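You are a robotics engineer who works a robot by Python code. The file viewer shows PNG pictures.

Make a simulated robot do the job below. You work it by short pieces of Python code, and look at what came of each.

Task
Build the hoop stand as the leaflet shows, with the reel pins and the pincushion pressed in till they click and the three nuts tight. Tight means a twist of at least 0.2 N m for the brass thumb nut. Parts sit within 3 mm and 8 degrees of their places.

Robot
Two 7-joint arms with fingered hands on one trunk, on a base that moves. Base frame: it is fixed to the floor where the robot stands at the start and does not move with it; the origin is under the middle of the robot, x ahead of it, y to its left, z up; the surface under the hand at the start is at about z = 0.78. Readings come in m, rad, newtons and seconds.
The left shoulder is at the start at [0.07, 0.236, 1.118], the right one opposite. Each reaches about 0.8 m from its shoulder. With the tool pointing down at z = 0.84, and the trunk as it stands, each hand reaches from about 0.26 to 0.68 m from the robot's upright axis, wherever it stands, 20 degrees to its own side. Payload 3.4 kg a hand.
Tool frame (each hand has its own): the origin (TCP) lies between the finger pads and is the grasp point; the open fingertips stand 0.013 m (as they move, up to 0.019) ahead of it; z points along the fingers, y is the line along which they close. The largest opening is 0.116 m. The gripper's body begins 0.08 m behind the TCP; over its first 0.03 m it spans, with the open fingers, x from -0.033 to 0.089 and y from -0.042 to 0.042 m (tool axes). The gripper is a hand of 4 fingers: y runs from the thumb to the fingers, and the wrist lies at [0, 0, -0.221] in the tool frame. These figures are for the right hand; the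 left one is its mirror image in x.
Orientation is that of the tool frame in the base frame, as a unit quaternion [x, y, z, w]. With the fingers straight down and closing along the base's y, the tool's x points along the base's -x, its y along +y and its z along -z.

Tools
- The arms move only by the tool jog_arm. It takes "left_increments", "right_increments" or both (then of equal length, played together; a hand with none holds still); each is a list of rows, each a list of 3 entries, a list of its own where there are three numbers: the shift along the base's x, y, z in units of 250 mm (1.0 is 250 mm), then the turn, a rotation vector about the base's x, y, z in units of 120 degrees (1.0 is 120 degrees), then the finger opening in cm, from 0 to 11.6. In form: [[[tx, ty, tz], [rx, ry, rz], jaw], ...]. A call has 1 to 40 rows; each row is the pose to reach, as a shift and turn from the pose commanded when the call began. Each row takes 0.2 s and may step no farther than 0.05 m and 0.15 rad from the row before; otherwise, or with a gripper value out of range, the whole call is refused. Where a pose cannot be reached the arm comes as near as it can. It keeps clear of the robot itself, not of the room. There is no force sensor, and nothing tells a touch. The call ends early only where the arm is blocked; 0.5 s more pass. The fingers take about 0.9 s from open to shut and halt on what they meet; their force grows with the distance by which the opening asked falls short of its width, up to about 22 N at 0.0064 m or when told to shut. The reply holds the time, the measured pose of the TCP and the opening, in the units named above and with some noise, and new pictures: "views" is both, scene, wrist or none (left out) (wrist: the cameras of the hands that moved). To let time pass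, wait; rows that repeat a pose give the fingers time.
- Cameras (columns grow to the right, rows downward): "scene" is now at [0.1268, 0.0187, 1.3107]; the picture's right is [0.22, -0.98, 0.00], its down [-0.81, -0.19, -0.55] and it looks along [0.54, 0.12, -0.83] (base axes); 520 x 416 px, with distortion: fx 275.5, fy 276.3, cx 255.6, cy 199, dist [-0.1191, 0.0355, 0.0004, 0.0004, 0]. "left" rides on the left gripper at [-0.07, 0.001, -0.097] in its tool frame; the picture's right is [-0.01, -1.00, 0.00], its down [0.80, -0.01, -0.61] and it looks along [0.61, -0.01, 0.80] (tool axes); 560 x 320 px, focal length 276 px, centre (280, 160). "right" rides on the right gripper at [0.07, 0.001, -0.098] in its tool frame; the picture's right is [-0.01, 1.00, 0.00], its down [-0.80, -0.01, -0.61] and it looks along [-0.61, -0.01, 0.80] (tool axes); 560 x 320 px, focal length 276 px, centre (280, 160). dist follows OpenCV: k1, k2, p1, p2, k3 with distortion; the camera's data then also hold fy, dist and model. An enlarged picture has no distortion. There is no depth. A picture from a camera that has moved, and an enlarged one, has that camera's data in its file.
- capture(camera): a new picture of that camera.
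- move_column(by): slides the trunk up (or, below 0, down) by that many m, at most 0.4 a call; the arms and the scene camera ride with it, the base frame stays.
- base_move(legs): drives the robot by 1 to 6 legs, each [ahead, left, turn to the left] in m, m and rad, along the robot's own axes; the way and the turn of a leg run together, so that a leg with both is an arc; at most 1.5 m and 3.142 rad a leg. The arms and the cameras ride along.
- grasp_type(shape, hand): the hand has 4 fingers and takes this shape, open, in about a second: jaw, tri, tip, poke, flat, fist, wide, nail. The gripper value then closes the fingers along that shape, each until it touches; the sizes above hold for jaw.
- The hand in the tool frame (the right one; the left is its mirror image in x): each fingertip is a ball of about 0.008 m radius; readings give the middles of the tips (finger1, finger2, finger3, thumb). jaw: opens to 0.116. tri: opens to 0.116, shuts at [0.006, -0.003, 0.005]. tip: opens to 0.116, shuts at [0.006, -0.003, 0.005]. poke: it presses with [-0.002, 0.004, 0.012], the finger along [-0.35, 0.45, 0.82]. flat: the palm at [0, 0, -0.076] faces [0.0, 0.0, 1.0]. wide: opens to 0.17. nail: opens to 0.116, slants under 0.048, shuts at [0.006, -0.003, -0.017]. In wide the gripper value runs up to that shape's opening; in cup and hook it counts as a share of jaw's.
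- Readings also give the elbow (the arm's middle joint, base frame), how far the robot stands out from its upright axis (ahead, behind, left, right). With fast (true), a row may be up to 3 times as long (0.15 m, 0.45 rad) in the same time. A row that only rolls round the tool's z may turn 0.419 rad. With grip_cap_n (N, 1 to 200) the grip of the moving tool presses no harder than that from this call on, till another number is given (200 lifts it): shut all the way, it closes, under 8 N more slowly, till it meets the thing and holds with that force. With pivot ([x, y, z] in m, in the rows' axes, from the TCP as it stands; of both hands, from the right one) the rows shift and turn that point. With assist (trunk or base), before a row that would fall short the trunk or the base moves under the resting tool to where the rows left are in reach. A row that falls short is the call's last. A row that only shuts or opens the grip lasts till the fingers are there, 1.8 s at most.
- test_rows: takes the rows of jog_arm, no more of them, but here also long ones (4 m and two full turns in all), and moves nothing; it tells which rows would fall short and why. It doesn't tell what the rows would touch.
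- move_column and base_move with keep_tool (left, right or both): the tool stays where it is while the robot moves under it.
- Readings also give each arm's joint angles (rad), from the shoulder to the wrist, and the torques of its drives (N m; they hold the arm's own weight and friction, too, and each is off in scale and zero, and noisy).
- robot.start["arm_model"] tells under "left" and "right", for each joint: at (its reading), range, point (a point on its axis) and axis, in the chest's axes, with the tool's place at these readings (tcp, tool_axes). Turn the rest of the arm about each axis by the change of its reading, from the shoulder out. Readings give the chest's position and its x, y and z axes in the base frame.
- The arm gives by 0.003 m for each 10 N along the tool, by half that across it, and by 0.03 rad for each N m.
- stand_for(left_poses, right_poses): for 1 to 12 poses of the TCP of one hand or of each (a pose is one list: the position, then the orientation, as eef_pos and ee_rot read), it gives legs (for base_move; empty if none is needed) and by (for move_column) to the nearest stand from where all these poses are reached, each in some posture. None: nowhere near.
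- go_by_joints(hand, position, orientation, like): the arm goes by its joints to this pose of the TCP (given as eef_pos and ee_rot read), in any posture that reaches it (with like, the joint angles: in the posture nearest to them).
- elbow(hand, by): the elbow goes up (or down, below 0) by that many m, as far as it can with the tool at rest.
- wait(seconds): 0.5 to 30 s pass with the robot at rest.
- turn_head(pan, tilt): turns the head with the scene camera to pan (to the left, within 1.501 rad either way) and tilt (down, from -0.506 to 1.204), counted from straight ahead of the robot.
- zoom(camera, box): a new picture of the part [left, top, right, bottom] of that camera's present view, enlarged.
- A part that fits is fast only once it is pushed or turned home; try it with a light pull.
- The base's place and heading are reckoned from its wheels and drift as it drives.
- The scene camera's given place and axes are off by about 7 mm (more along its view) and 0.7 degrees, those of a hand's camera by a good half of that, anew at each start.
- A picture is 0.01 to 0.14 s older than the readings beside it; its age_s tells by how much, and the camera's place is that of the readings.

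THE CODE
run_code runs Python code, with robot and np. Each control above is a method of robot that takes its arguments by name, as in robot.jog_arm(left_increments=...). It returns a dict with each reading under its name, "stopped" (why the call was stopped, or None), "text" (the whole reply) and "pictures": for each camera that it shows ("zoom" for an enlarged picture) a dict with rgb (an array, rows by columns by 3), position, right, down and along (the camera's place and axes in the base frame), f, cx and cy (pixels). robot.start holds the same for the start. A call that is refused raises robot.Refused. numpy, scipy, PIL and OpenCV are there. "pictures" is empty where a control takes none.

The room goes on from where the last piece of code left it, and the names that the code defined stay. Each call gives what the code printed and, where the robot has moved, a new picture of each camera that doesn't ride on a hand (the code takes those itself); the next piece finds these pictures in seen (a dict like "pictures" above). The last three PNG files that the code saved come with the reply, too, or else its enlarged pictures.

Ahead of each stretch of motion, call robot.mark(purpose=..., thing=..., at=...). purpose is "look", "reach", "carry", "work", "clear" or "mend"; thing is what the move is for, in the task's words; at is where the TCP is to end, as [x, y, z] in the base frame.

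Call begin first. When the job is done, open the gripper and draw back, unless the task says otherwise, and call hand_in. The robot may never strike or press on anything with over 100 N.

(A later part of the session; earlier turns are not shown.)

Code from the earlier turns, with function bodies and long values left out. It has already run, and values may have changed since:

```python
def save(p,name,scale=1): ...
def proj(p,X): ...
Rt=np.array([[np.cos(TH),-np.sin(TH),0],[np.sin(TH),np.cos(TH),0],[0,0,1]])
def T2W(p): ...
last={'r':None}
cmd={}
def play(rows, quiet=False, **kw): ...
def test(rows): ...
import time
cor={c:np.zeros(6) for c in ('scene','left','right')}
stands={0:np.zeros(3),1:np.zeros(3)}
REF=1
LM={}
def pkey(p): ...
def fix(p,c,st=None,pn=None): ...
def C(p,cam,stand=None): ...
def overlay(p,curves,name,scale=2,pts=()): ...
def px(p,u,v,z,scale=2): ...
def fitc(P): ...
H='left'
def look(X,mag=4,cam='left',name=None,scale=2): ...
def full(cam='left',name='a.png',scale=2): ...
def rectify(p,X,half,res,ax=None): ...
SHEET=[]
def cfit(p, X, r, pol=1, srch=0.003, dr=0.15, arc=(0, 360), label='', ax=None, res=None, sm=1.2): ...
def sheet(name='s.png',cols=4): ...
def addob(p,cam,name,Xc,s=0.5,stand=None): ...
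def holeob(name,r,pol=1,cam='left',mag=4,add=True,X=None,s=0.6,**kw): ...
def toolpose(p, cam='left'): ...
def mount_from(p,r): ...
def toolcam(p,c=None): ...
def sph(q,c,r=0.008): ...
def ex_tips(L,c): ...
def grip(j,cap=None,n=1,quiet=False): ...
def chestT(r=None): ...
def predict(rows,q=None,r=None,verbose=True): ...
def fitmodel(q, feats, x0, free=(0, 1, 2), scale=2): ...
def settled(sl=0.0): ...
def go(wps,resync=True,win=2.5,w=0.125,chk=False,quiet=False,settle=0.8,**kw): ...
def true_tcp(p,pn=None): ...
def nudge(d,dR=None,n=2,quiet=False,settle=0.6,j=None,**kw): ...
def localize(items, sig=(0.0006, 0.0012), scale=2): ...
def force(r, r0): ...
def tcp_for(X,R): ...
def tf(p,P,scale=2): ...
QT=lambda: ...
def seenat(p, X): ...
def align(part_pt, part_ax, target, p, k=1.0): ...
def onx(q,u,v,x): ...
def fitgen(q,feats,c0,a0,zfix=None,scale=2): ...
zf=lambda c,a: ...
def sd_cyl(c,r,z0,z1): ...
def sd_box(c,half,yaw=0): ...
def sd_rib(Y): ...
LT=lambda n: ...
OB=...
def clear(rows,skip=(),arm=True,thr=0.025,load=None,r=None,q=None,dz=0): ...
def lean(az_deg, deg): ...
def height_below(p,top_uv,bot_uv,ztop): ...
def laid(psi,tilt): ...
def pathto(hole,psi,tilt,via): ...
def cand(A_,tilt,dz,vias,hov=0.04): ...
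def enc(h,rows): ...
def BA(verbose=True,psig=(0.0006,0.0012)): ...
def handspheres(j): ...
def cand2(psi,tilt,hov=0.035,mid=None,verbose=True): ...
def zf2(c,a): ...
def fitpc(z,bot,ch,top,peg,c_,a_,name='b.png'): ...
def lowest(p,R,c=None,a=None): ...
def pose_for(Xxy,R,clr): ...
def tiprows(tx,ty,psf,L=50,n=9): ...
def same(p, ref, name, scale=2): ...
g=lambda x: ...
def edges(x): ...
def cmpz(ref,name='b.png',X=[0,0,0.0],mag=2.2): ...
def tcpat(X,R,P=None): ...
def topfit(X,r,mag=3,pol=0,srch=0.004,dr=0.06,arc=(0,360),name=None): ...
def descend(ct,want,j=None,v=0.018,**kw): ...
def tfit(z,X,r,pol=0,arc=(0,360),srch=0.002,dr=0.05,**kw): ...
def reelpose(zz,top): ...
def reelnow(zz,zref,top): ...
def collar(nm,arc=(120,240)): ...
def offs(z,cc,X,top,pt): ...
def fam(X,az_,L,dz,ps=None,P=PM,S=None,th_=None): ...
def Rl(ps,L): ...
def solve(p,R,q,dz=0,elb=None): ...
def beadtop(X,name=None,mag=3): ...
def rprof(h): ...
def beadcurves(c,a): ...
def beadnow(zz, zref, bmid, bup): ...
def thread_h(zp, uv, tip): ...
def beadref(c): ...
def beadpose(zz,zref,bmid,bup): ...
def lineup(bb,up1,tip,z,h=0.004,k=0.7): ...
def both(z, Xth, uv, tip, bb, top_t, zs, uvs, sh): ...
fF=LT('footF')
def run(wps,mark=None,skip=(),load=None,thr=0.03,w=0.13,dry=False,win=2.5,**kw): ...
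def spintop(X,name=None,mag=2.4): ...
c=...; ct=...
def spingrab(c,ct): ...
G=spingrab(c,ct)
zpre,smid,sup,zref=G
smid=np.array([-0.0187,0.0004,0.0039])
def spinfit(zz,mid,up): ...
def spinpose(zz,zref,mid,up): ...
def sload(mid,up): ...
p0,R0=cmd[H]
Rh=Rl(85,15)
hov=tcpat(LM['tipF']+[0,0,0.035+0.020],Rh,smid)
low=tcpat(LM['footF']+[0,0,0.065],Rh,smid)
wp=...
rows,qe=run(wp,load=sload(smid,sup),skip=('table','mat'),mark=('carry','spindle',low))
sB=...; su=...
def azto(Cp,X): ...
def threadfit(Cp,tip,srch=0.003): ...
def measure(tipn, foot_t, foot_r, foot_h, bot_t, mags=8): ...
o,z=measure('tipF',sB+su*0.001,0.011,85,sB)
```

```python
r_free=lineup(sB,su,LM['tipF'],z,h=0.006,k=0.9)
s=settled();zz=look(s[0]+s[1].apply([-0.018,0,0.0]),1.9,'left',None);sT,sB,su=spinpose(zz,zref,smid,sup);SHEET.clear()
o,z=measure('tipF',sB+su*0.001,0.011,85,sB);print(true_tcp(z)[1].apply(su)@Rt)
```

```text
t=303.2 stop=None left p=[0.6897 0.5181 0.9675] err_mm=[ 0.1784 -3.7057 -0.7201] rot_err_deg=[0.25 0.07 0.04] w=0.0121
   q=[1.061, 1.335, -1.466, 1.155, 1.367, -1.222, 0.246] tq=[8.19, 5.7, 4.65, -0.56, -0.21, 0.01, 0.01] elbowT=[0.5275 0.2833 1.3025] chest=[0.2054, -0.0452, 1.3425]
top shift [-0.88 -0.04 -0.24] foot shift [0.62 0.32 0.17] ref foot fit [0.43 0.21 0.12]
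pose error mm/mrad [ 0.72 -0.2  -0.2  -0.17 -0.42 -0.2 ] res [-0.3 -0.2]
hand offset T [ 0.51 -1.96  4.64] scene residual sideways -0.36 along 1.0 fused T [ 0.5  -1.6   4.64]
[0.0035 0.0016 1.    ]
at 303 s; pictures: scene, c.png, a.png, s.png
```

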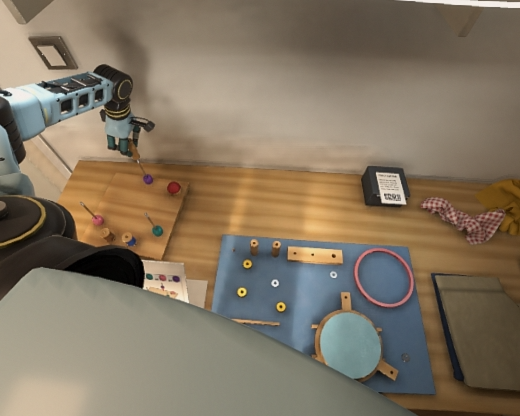

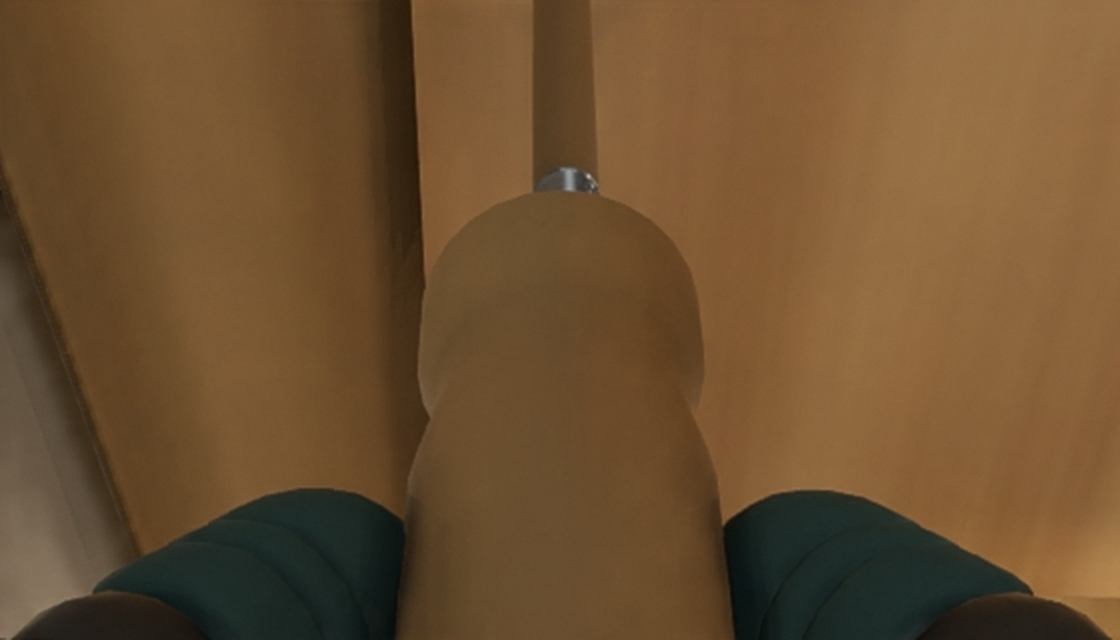

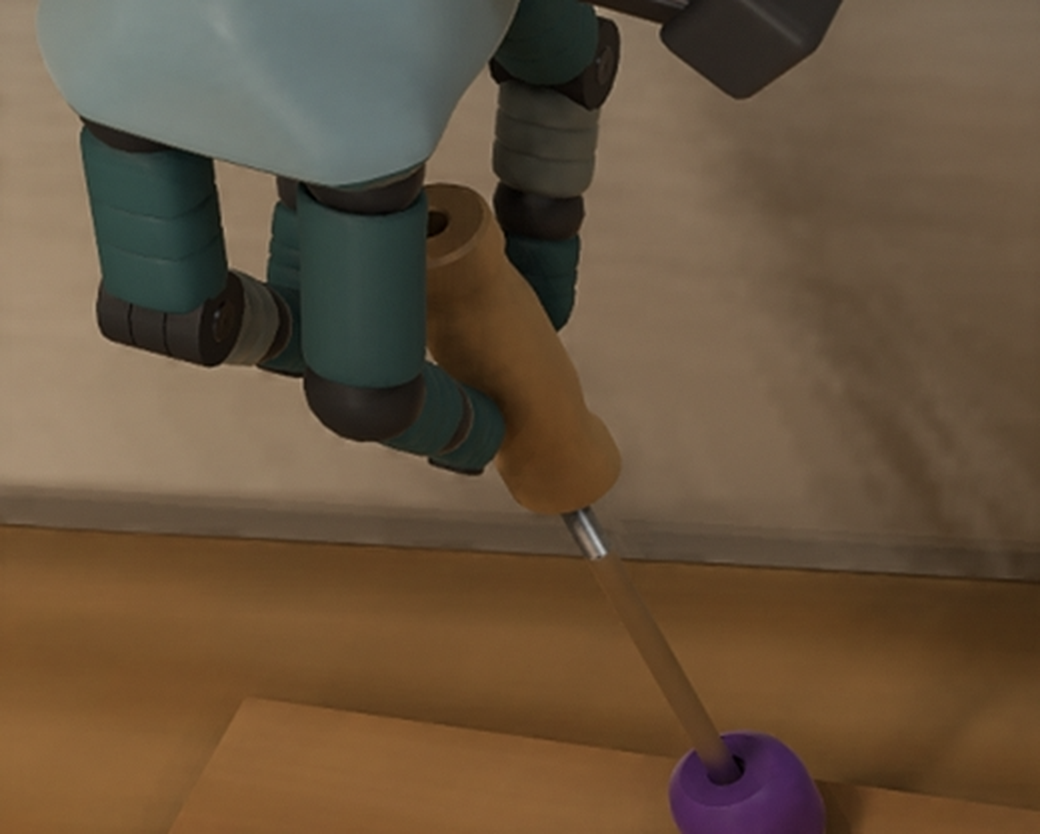

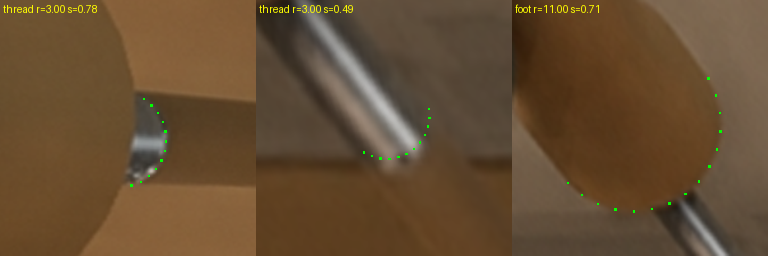

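```python
r=nudge(np.r_[-o[:2]*0.55,-0.002],n=1,quiet=True)
o,z=measure('tipF',sB+su*0.001,0.011,85,sB)
```

```text
pose error mm/mrad [-0.26 -0.84 -0.41 -0.59  0.12  0.13] res [ 0.2 -0.4]
hand offset T [-0.5  -1.04  3.99] scene residual sideways -0.6 along 0.8 fused T [-0.5  -0.44  3.99]
at 304 s; pictures: scene, c.png, a.png, s.png
```

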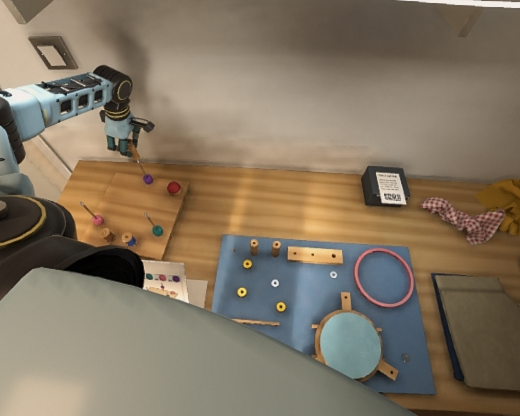

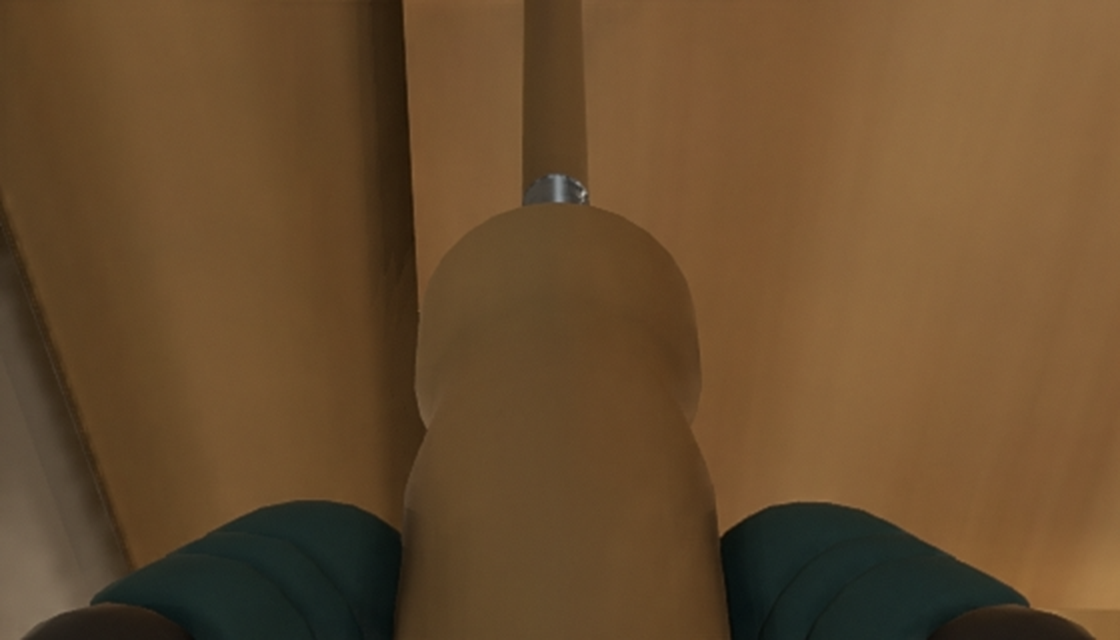

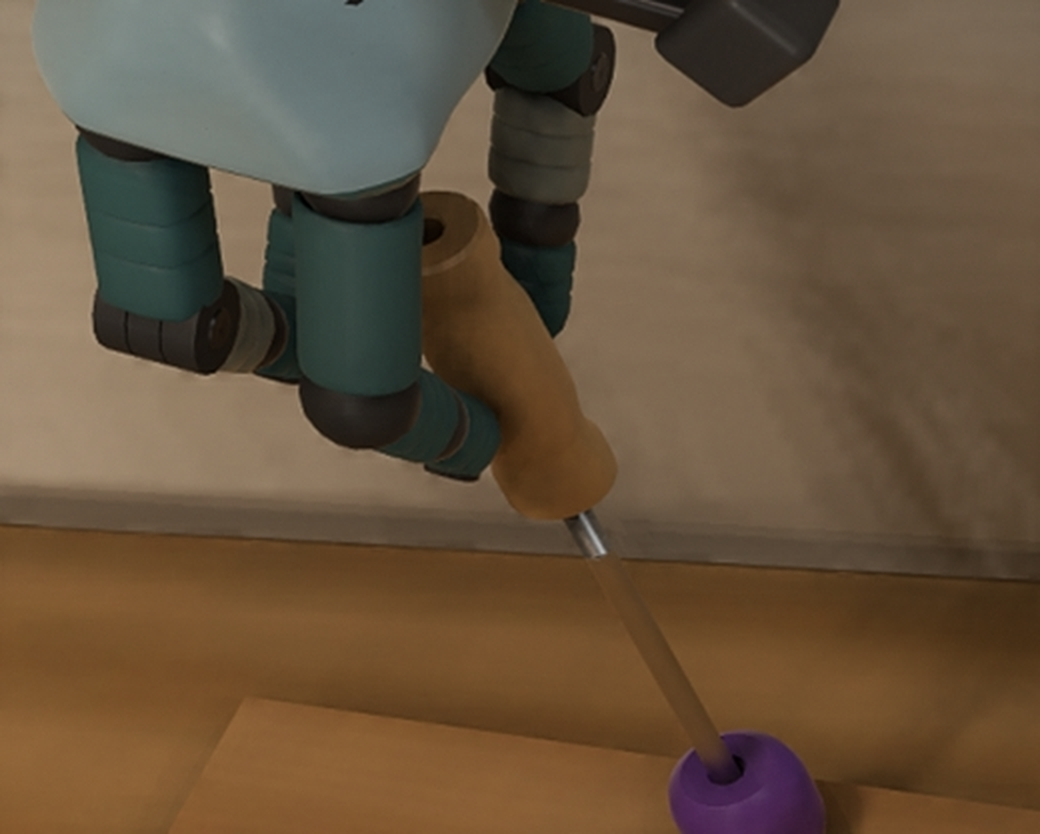

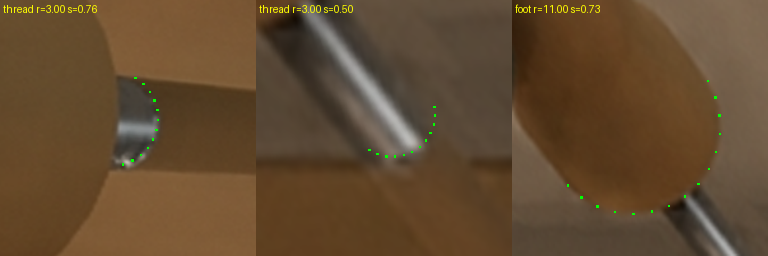

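```python
def enter(o,hs=(0.002,0.006,0.011,0.018),k=0.4):
    p0,R0=cmd[H];dl=np.r_[-o[:2]*k,0]
    r=play({H:[(p0+dl+[0,0,-h],R0,0) for h in hs]});time.sleep(0.5);return r
r=enter(o);sB0=sB.copy()
zz=cmpz(zref,'b.png',[-0.018,0,0.0],1.9);sT,sB,su=spinpose(zz,zref,smid,sup);sheet('s.png');print((sB-sB0)*1000,force(r,r_free))
```

```text
t=305.1 stop=None left p=[0.6885 0.5213 0.9498] err_mm=[-0.6433 -1.4963  1.5799] rot_err_deg=[0.25 0.07 0.04] w=0.0121
   q=[1.026, 1.304, -1.473, 1.112, 1.375, -1.176, 0.241] tq=[7.26, 6.52, 4.43, -0.45, -0.19, 0.03, 0.0] elbowT=[0.5315 0.2786 1.2943] chest=[0.2055, -0.0451, 1.3424]
top shift [-0.95 -0.04 -0.26] foot shift [0.68 0.22 0.19] ref foot fit [0.43 0.21 0.12]
[ 0.0592 -0.107   0.0163] [ 3.9884  1.4488 -2.4413]
at 305 s; pictures: scene, b.png, s.png
```

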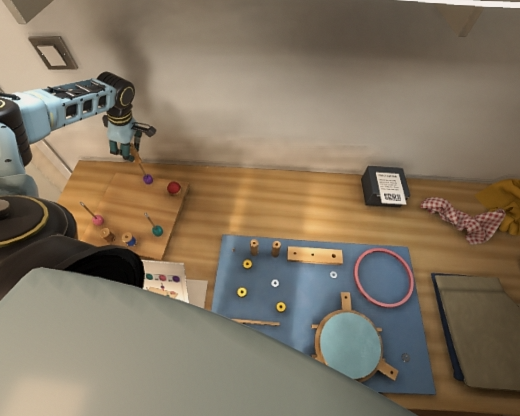

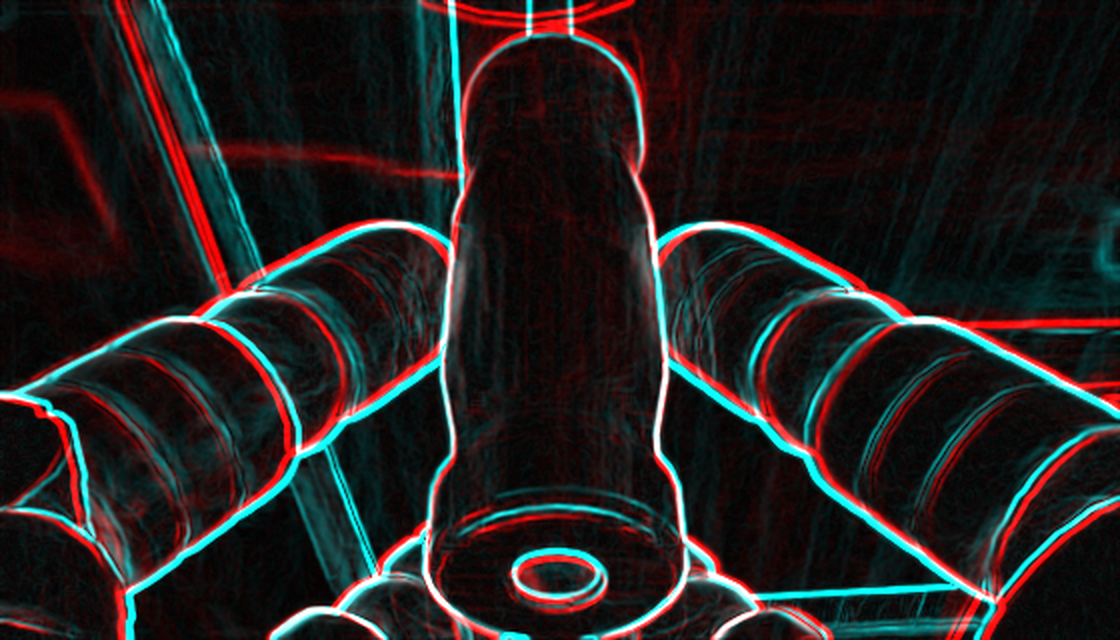

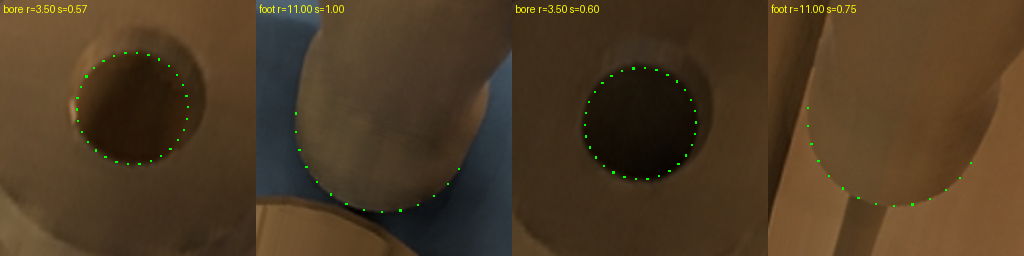

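```python
def slide_down(bot_t,zseat,j,thing):
    p0,R0=cmd[H];s=settled();D=(s[0]+s[1].apply(bot_t))[2]-zseat-0.001
    r=play({H:[(p0+[0,0,-D*k],R0,0) for k in (0.1,0.27,0.48,0.70,0.88,1.0)]});time.sleep(0.3);print('down',D,r['left_fingertips'])
    robot.mark(purpose='clear',thing=thing,at=[float(x) for x in cmd[H][0]+[0,0,0.08]])
    r=grip(j,quiet=True);time.sleep(0.4);return r
slide_down(sB,0.8287,3.6,'spindle')
pf=full('left','a.png')
OB['spF']=sd_cyl(fF[:2],0.011,0.8287,0.8987)
p0,R0=cmd[H];Rg=Rl(88,15);gp=tcpat(LM['sp2']-[0,0,0.035],Rg)
wp=[dict(p=p0+T2W([-0.005,-0.055,0.035]),v=0.03),dict(p=T2W([0.72,0.07,0.925]),R=Rg,v=0.04),dict(p=gp+T2W([0.015,0.0,0.085]),v=0.04,j=3.6),dict(p=gp+T2W([0,-0.010,0.055]),v=0.02)]
rows,qe=run(wp,mark=('reach','spindle',gp))
if qe is not None:
    c,ct,z=spintop(LM['sp2'],'c.png');SHEET.clear();print(settled()[0]-cmd[H][0])
    zs=look(T2W([0.808,0.283,0.86]),6,'scene','b.png')
```

```text
t=306.7 stop=None left p=[0.6885 0.5218 0.8732] err_mm=[-0.6433 -0.9963  1.2299] rot_err_deg=[0.25 0.07 0.04] w=0.012
   q=[0.89, 1.112, -1.475, 0.833, 1.428, -1.019, 0.168] tq=[7.95, 7.76, 3.21, -0.91, -0.2, 0.04, 0.01] elbowT=[0.5466 0.2434 1.2532] chest=[0.2056, -0.0453, 1.3424]
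down 0.07624998371798797 [[-0.0192, 0.0173, 0.0044], [0.0195, 0.0063, 0.0045], [0.0192, -0.0058, 0.0038], [-0.0185, -0.0167, 0.0037]]
16 rows; spF 6mm(f11,2), rodF 14mm(f11,2), sp2 17mm(f-11,15), wall 18mm(f11,0)
   ik err 0.0 joint margin 0.46 end q [ 0.94  0.7  -1.6   1.77  0.99 -1.52  1.57] elbow [0.574  0.1459 1.2079]
t=312.3 stop=None left p=[0.5903 0.0941 0.8847] err_mm=[ 0.5611  1.0666 -0.8831] rot_err_deg=[ 0.4   0.08 -0.05] w=0.0364
   q=[0.953, 0.709, -1.621, 1.782, 0.993, -1.515, 1.581] tq=[8.88, 1.85, 4.57, 2.41, -0.01, -0.12, -0.05] elbowT=[0.5785 0.1449 1.2093] chest=[0.2068, -0.0467, 1.3415]
bore [ 0.5905 -0.0883  0.856 ] 3.54 top r 10.07 middle in tool [-22.55   0.55  58.51]
[-0.0012 -0.001  -0.0017]
at 312 s; pictures: scene, a.png, c.png, b.png
```

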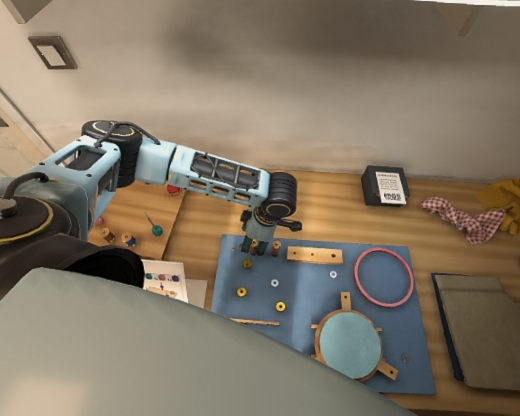

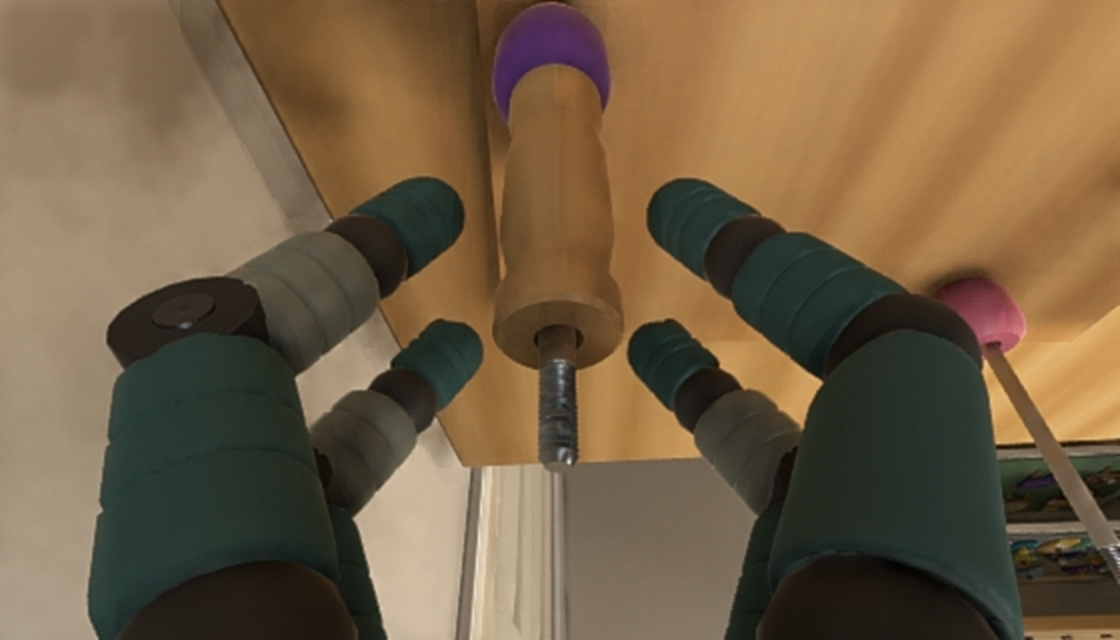

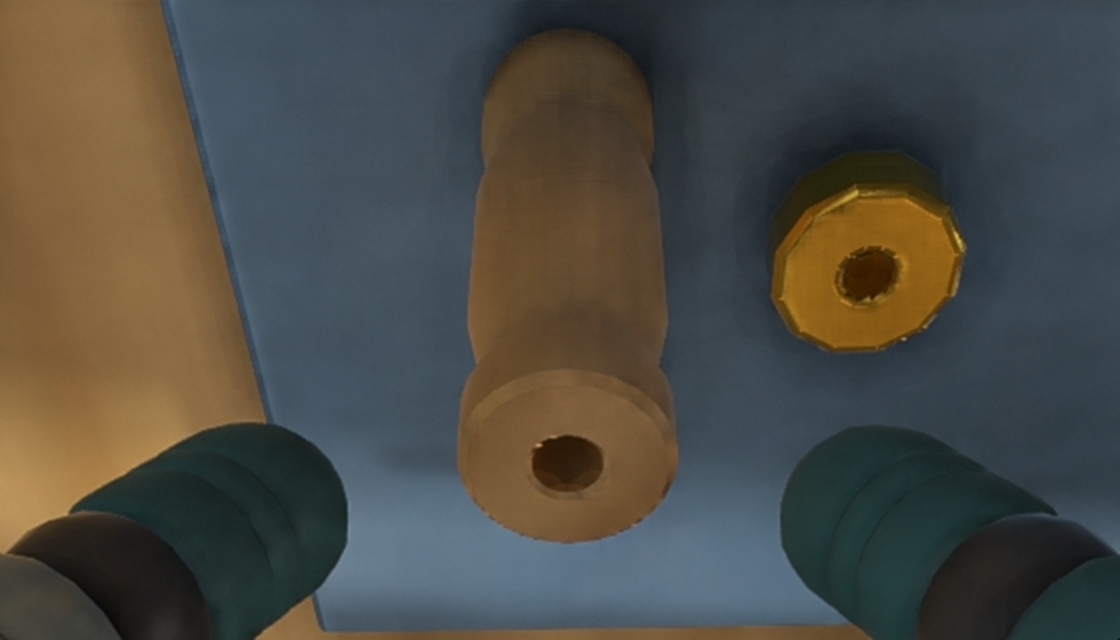

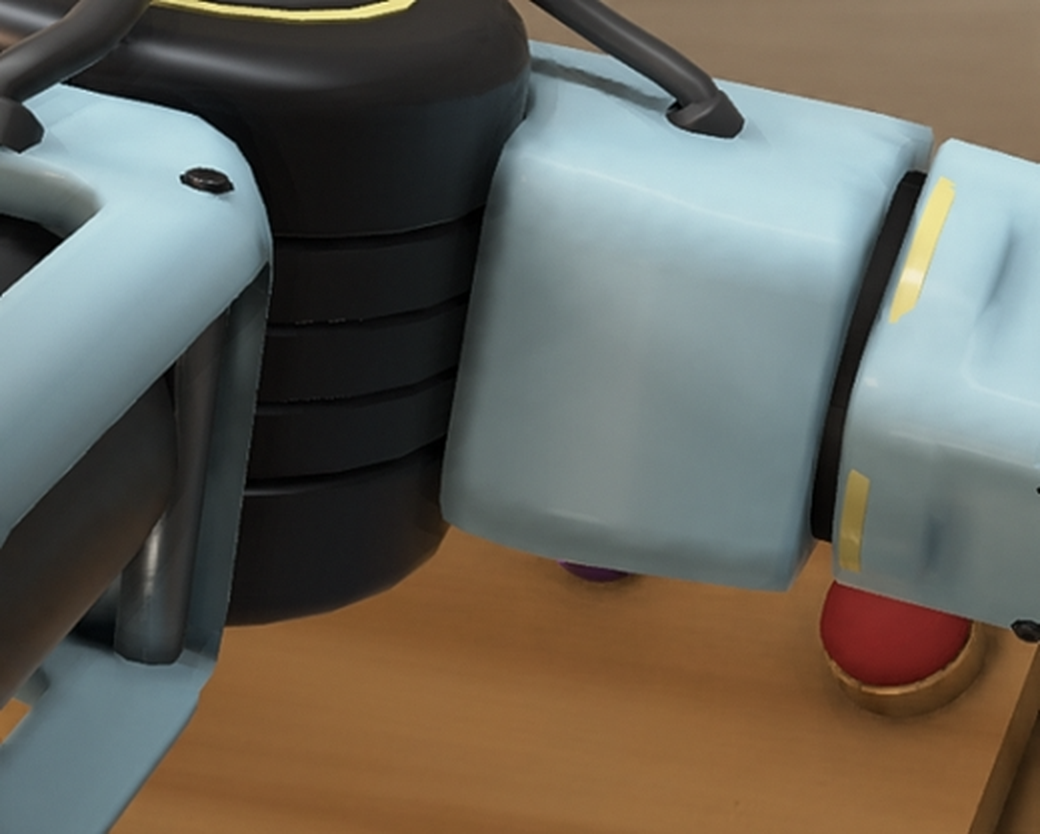

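```python
G=spingrab(c,ct+[0,0.0008,0])
if G is not None:
    zpre,smid,sup,zref=G;print(smid*1000)
    del OB['sp2']
    p0,R0=cmd[H];Rh=Rl(85,15)
    hov=tcpat(LM['tipL']+[0,0,0.035+0.016],Rh,smid);low=tcpat(LM['footL']+[0,0,0.065],Rh,smid)
    wp=[dict(p=p0+[0,0,0.04],v=0.014),dict(p=T2W([0.625,0.04,0.95]),v=0.04),dict(p=T2W([0.655,0.18,1.005]),v=0.04),dict(p=hov+[0,0,0.022],R=Rh,v=0.04),dict(p=hov,v=0.012)]
    rows,qe=run(wp,load=sload(smid,sup),skip=('table','mat'),mark=('carry','spindle',low))
    if qe is not None:
        clear([(low,Rh,3.4)],thr=0.04);print(last['r']['left_fingertips'])
        s=settled();zz=look(s[0]+s[1].apply([-0.018,0,0.0]),1.9,'left',None);sT,sB,su=spinpose(zz,zref,smid,sup)
        o,z=measure('tipL',sB+su*0.001,0.011,85,sB)
```

```text
t=313.8 stop=None left p=[0.5879 0.1021 0.8335] err_mm=[-0.1106 -0.7876  1.1579] rot_err_deg=[ 0.4   0.08 -0.05] w=0.0296
   q=[0.873, 0.663, -1.651, 1.635, 0.927, -1.401, 1.543] tq=[8.86, 1.89, 4.43, 2.4, -0.06, -0.11, -0.06] elbowT=[0.5669 0.1397 1.1888] chest=[0.2068, -0.0467, 1.3415]
bore [ 0.5918 -0.0867  0.856 ] 3.5 top r 10.08 middle in tool [-16.92   0.75   6.85]
horizontal offset T [0.33 2.22 0.  ]
t=314.4 stop=None left p=[0.5886 0.1054 0.8322] err_mm=[ 0.8869  0.5126 -0.1421] rot_err_deg=[ 0.4   0.08 -0.05] w=0.0306
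   q=[0.873, 0.67, -1.649, 1.641, 0.929, -1.4, 1.538] tq=[9.61, 2.0, 4.55, 2.36, 0.05, -0.15, -0.05] elbowT=[0.5683 0.1399 1.1923] chest=[0.2068, -0.0467, 1.3415]
   settled [0.5869 0.1052 0.8331] err_mm [-0.86  0.29  0.73] [ 0.26 -0.09 -0.1 ]
bore [ 0.5911 -0.0857  0.856 ] 3.5 top r 10.02 middle in tool [-19.2   -0.52   6.76]
horizontal offset T [-1.01  0.04  0.  ]
t=315.8 stop=None left p=[0.5882 0.1052 0.832 ] err_mm=[ 0.4869  0.3126 -0.3421] rot_err_deg=[ 0.4   0.08 -0.05] w=0.0122
   q=[0.873, 0.67, -1.651, 1.641, 0.927, -1.4, 1.539] tq=[9.3, 1.56, 4.34, 2.21, -0.04, -0.17, -0.02] elbowT=[0.5683 0.1399 1.1923] chest=[0.2067, -0.0468, 1.3415]
   tips [[-0.0187, 0.0197, 0.0034], [0.0184, 0.0083, 0.0056], [0.0192, -0.0079, 0.0045], [-0.0179, -0.0182, 0.0052]]
[-19.2     -0.5151   6.7624]
21 rows; rodL 13mm(load,20), nut1 19mm(load,0)
   ik err 0.0 joint margin 0.38 end q [ 1.02  1.93 -1.71  1.64  1.43 -0.94  0.18] elbow [0.3997 0.347  1.376 ]
t=321.3 stop=None left p=[0.5039 0.5838 0.9828] err_mm=[ 2.1303 -2.5139  1.5987] rot_err_deg=[0.02 0.08 0.08] w=0.0116
   q=[1.045, 1.943, -1.714, 1.663, 1.407, -0.953, 0.195] tq=[0.67, 7.03, 4.8, -0.83, -0.18, -0.04, 0.02] elbowT=[0.3993 0.3501 1.3766] chest=[0.2039, -0.046, 1.3419]
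1 rows; rodL 12mm(f-1-1,0), beadL 30mm(f-1-1,0)
   ik err 0.0 joint margin 0.59 end q [ 1.    1.63 -1.98  1.37  1.48 -0.65  0.25] elbow [0.4584 0.3298 1.3281]
[[-0.019, 0.0186, 0.0029], [0.0184, 0.0053, 0.0038], [0.0184, -0.0062, 0.0045], [-0.0184, -0.0146, 0.0045]]
top shift [-1.39 -2.2  -0.39] foot shift [0.56 0.55 0.15] ref foot fit [0.21 0.87 0.06]
pose error mm/mrad [ 1.19  0.49  0.1   0.34 -0.73 -0.4 ] res [-0.7  0.1]
hand offset T [ 0.77 -2.78 17.54] scene residual sideways 1.47 along 1.41 fused T [ 0.89 -4.34 17.54]
at 321 s; pictures: scene, c.png, a.png, s.png
```

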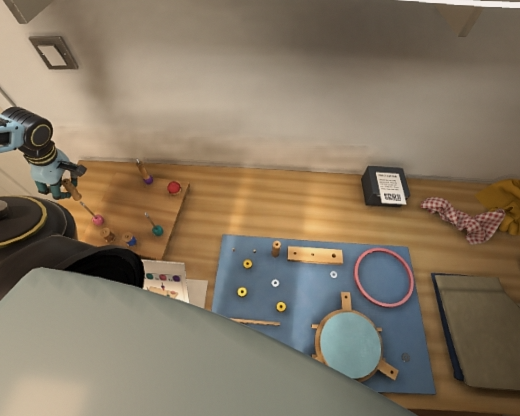

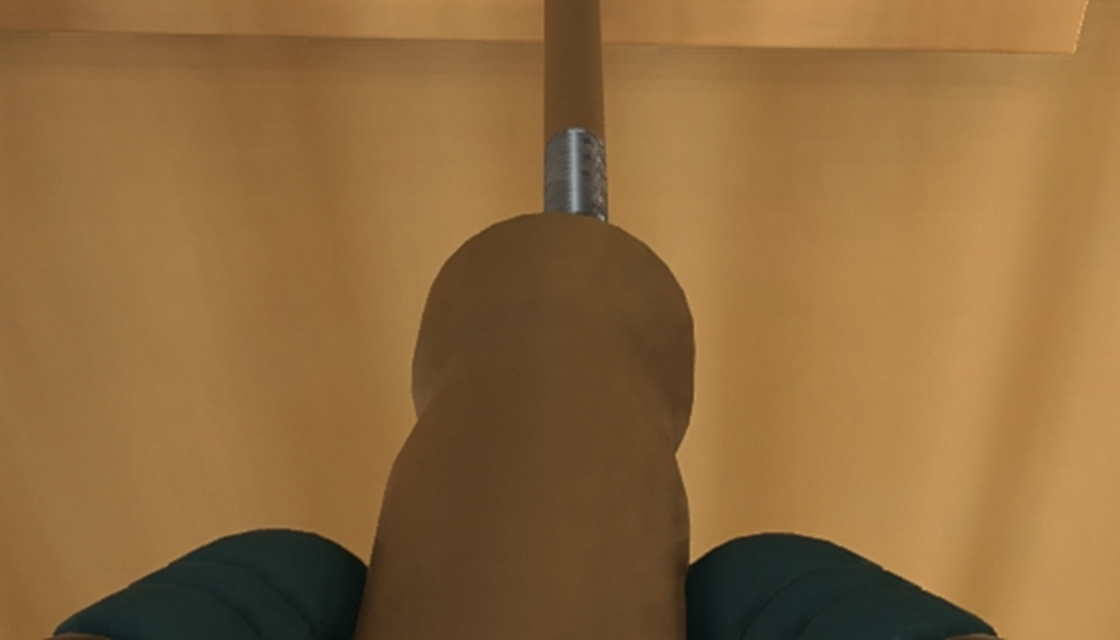

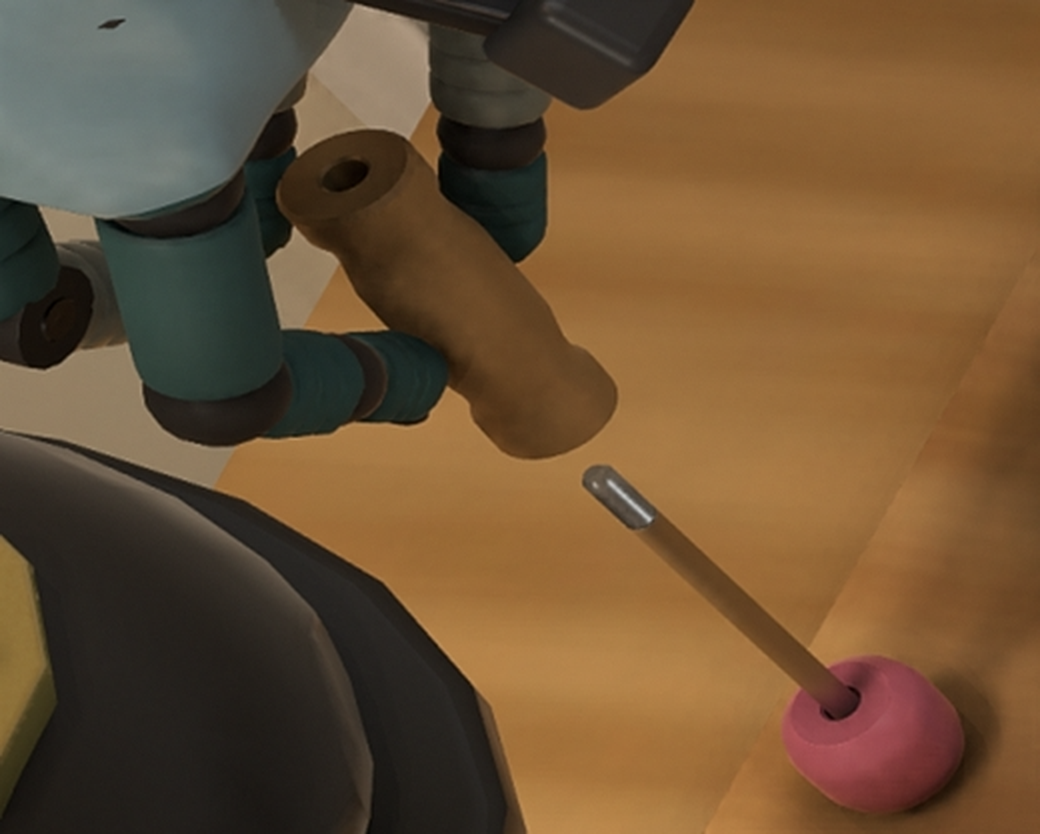

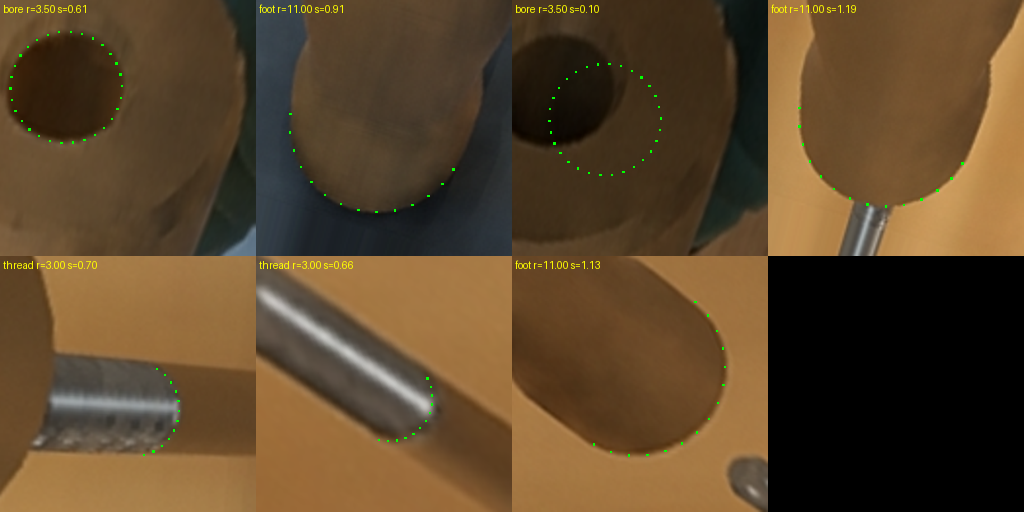

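```python
def spinabs(zz,mid,up,T0=None,B0=None):
    t,_,s1=tfit(zz,mid+up*0.0345 if T0 is None else T0-up*0.0005,0.0035,1,dr=0,srch=0.007,ax=-up,label='bore',res=0.00012)
    b,_,s2=tfit(zz,mid-up*0.034 if B0 is None else B0+up*0.001,0.011,0,arc=(100,260),dr=0,srch=0.004,ax=-up,label='foot')
    T_=t+up*0.0005;B_=b-up*0.001-[0.0003,0.0001,0.0001];u=(T_-B_)/np.linalg.norm(T_-B_)
    print('top',(T_*1000).round(1),'foot',(B_*1000).round(1),'tilt',np.degrees(np.cross(up,u)).round(1));return T_,B_,u
smid=np.array([-0.0188,0.0,0.0062])
sT,sB,su=spinabs(zz,smid,sup);save(zz,'b.png',2)
o,z=measure('tipL',sB+su*0.001,0.011,85,sB)
tp,tR=true_tcp(z);Cs=C(look(LM['tipL']+[0,0,0.02],8,'scene',None),'scene',REF)
print('top in scene predicted',(proj(Cs,tp+tR.apply(sT))+.5)*2-.5,'tip',(proj(Cs,LM['tipL'])+.5)*2-.5)
```

```text
top [-10.1   5.3 -27.7] foot [-28.1   0.7  39.9] tilt [3.5 0.4 1. ]
pose error mm/mrad [ 1.08  0.51  0.13  0.35 -0.66 -0.37] res [-0.6  0.1]
hand offset T [ 1.35 -3.24 18.23] scene residual sideways 0.66 along 0.72 fused T [ 1.4  -3.93 18.23]
top in scene predicted [337.736  170.6151] tip [591.8307 468.8751]
at 321 s; pictures: c.png, a.png, s.png
```

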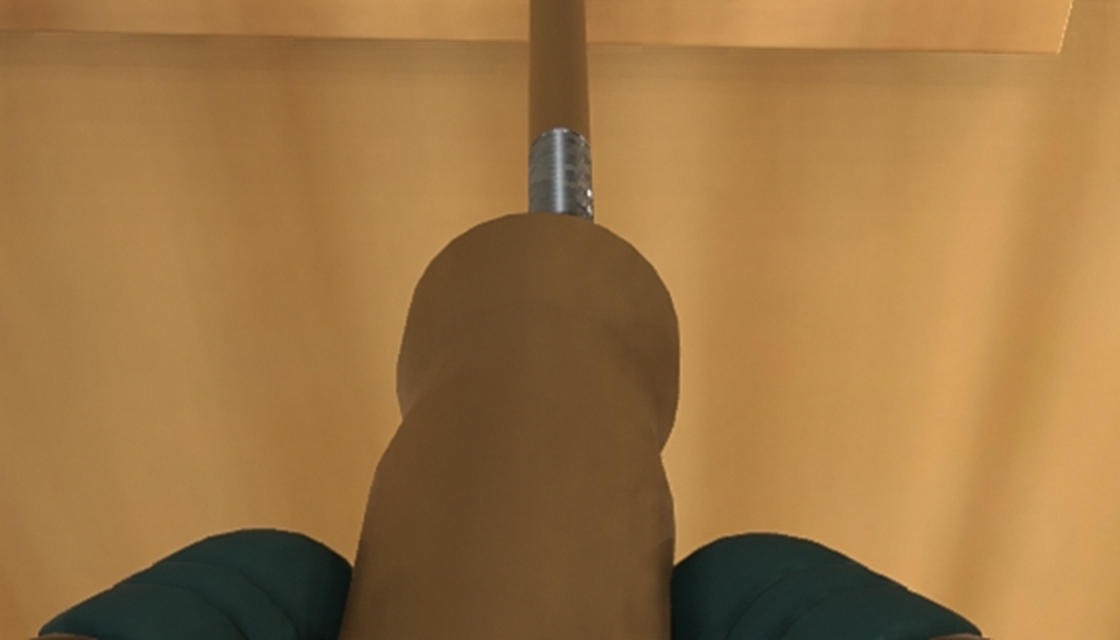

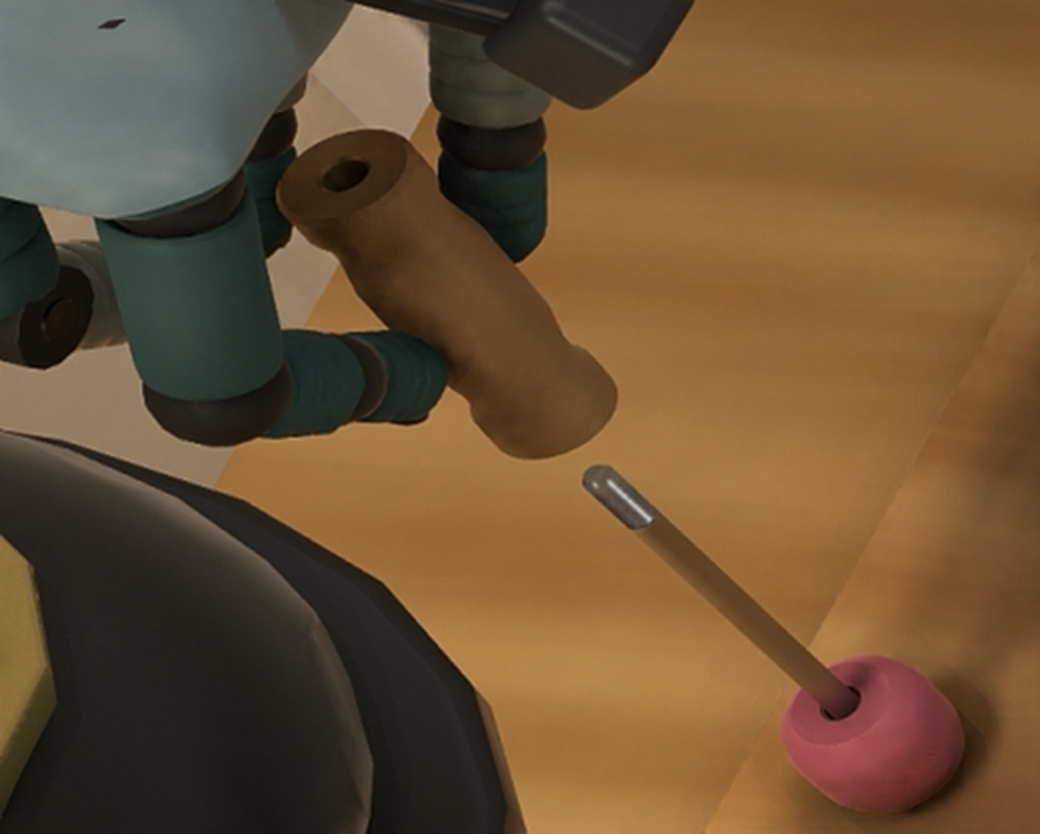

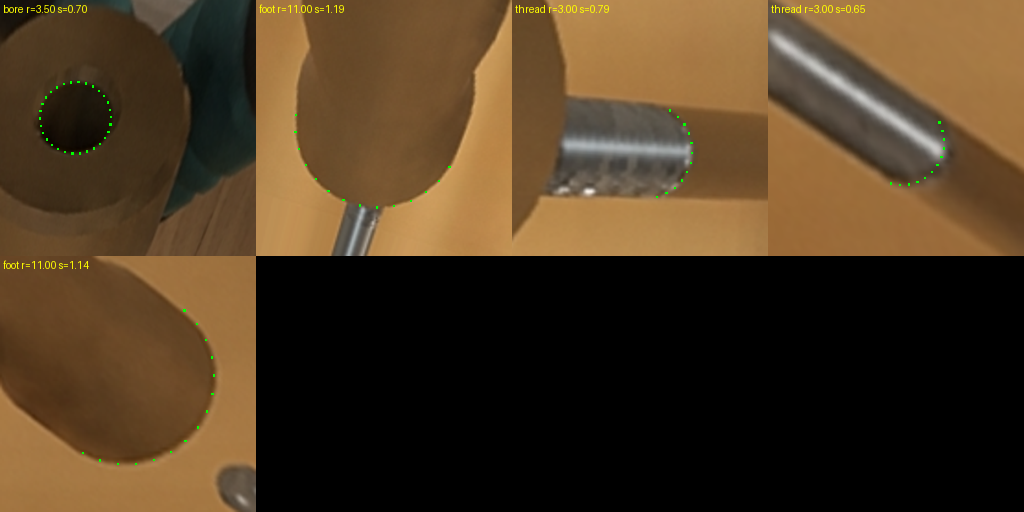

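```python
r_free=lineup(sB,su,LM['tipL'],z,h=0.006,k=1.0)
s=settled();zz=look(s[0]+s[1].apply([-0.018,0,0.0]),1.9,'left',None);sT,sB,su=spinabs(zz,smid,sup);SHEET.clear()
o,z=measure('tipL',sB+su*0.001,0.011,85,sB);print(true_tcp(z)[1].apply(su)@Rt)
```

```text
t=322.2 stop=None left p=[0.4988 0.5859 0.9714] err_mm=[ 2.2178 -2.6292  2.6168] rot_err_deg=[0.2  0.16 0.1 ] w=0.0127
   q=[1.038, 1.963, -1.772, 1.684, 1.375, -0.829, 0.234] tq=[0.38, 6.1, 4.52, -1.42, -0.09, 0.05, -0.05] elbowT=[0.3898 0.3523 1.3785] chest=[0.2041, -0.0459, 1.3419]
top [-10.    4.3 -27.7] foot [-28.    0.6  39.9] tilt [2.7 0.3 0.7]
pose error mm/mrad [ 0.14 -0.1  -0.06 -0.08 -0.08 -0.04] res [-0.1 -0.1]
hand offset T [0.11 0.79 6.1 ] scene residual sideways -0.02 along 0.47 fused T [0.11 0.82 6.1 ]
[-0.0129  0.0011  0.9999]
at 322 s; pictures: scene, c.png, a.png, s.png
```

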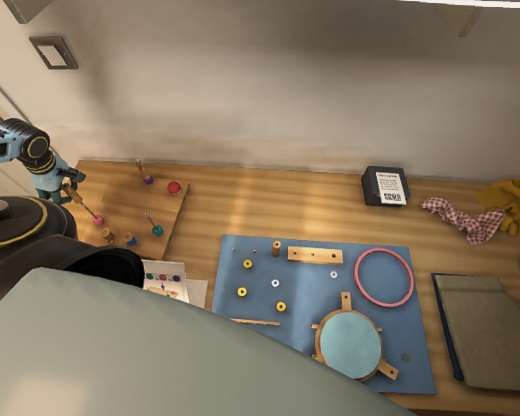

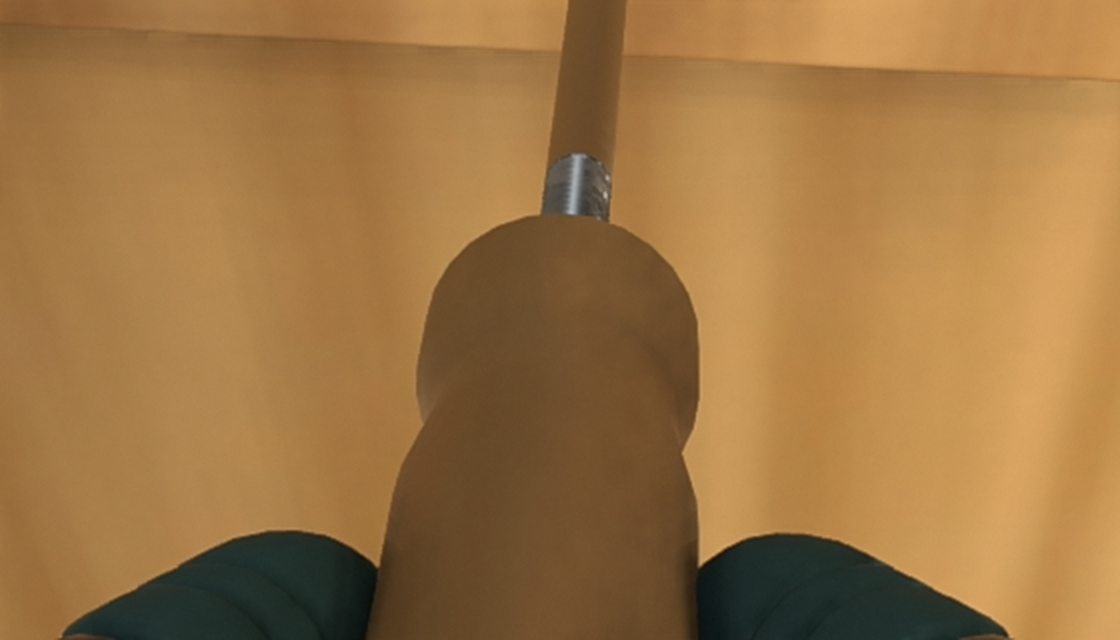

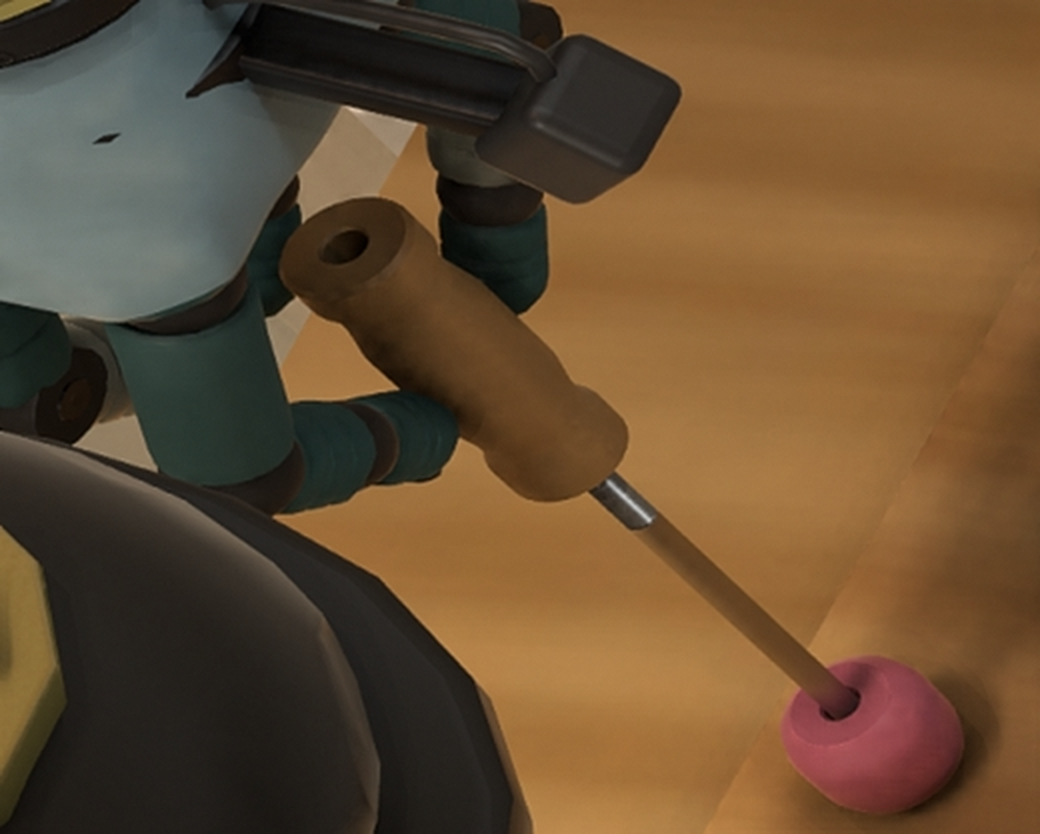

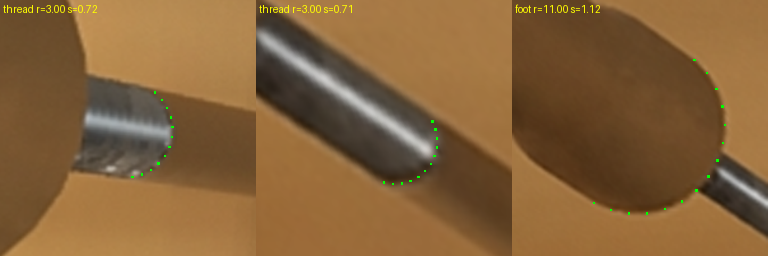

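```python
r=nudge(np.r_[-o[:2]*1.0,-0.0035],n=1,quiet=True)
o,z=measure('tipL',sB+su*0.001,0.011,85,sB)
if np.linalg.norm(o[:2])<0.0014:
    r=enter(o,k=0.7);sB0=sB.copy()
    s=settled();zz=look(s[0]+s[1].apply([-0.018,0,0.0]),1.9,'left','b.png');sT,sB,su=spinabs(zz,smid,sup);sheet('s.png');print((sB-sB0)*1000,force(r,r_free))
```

```text
pose error mm/mrad [ 0.64  0.11  0.02  0.07 -0.36 -0.2 ] res [-0.3 -0. ]
hand offset T [-0.31  0.6   2.96] scene residual sideways -0.04 along -0.16 fused T [-0.31  0.64  2.96]
t=324.1 stop=None left p=[0.4974 0.586  0.9474] err_mm=[ 0.3499 -1.3497  0.1168] rot_err_deg=[0.03 0.16 0.01] w=0.0126
   q=[1.021, 1.909, -1.82, 1.641, 1.367, -0.766, 0.264] tq=[0.5, 7.27, 4.16, -1.28, -0.07, 0.01, -0.05] elbowT=[0.4048 0.3513 1.3703] chest=[0.204, -0.046, 1.3419]
top [-10.    3.8 -27.7] foot [-28.    0.7  40. ] tilt [2.3 0.3 0.6]
[0.0641 0.0821 0.0177] [ 2.3944  1.735  -4.2803]
at 324 s; pictures: scene, a.png, b.png, s.png
```

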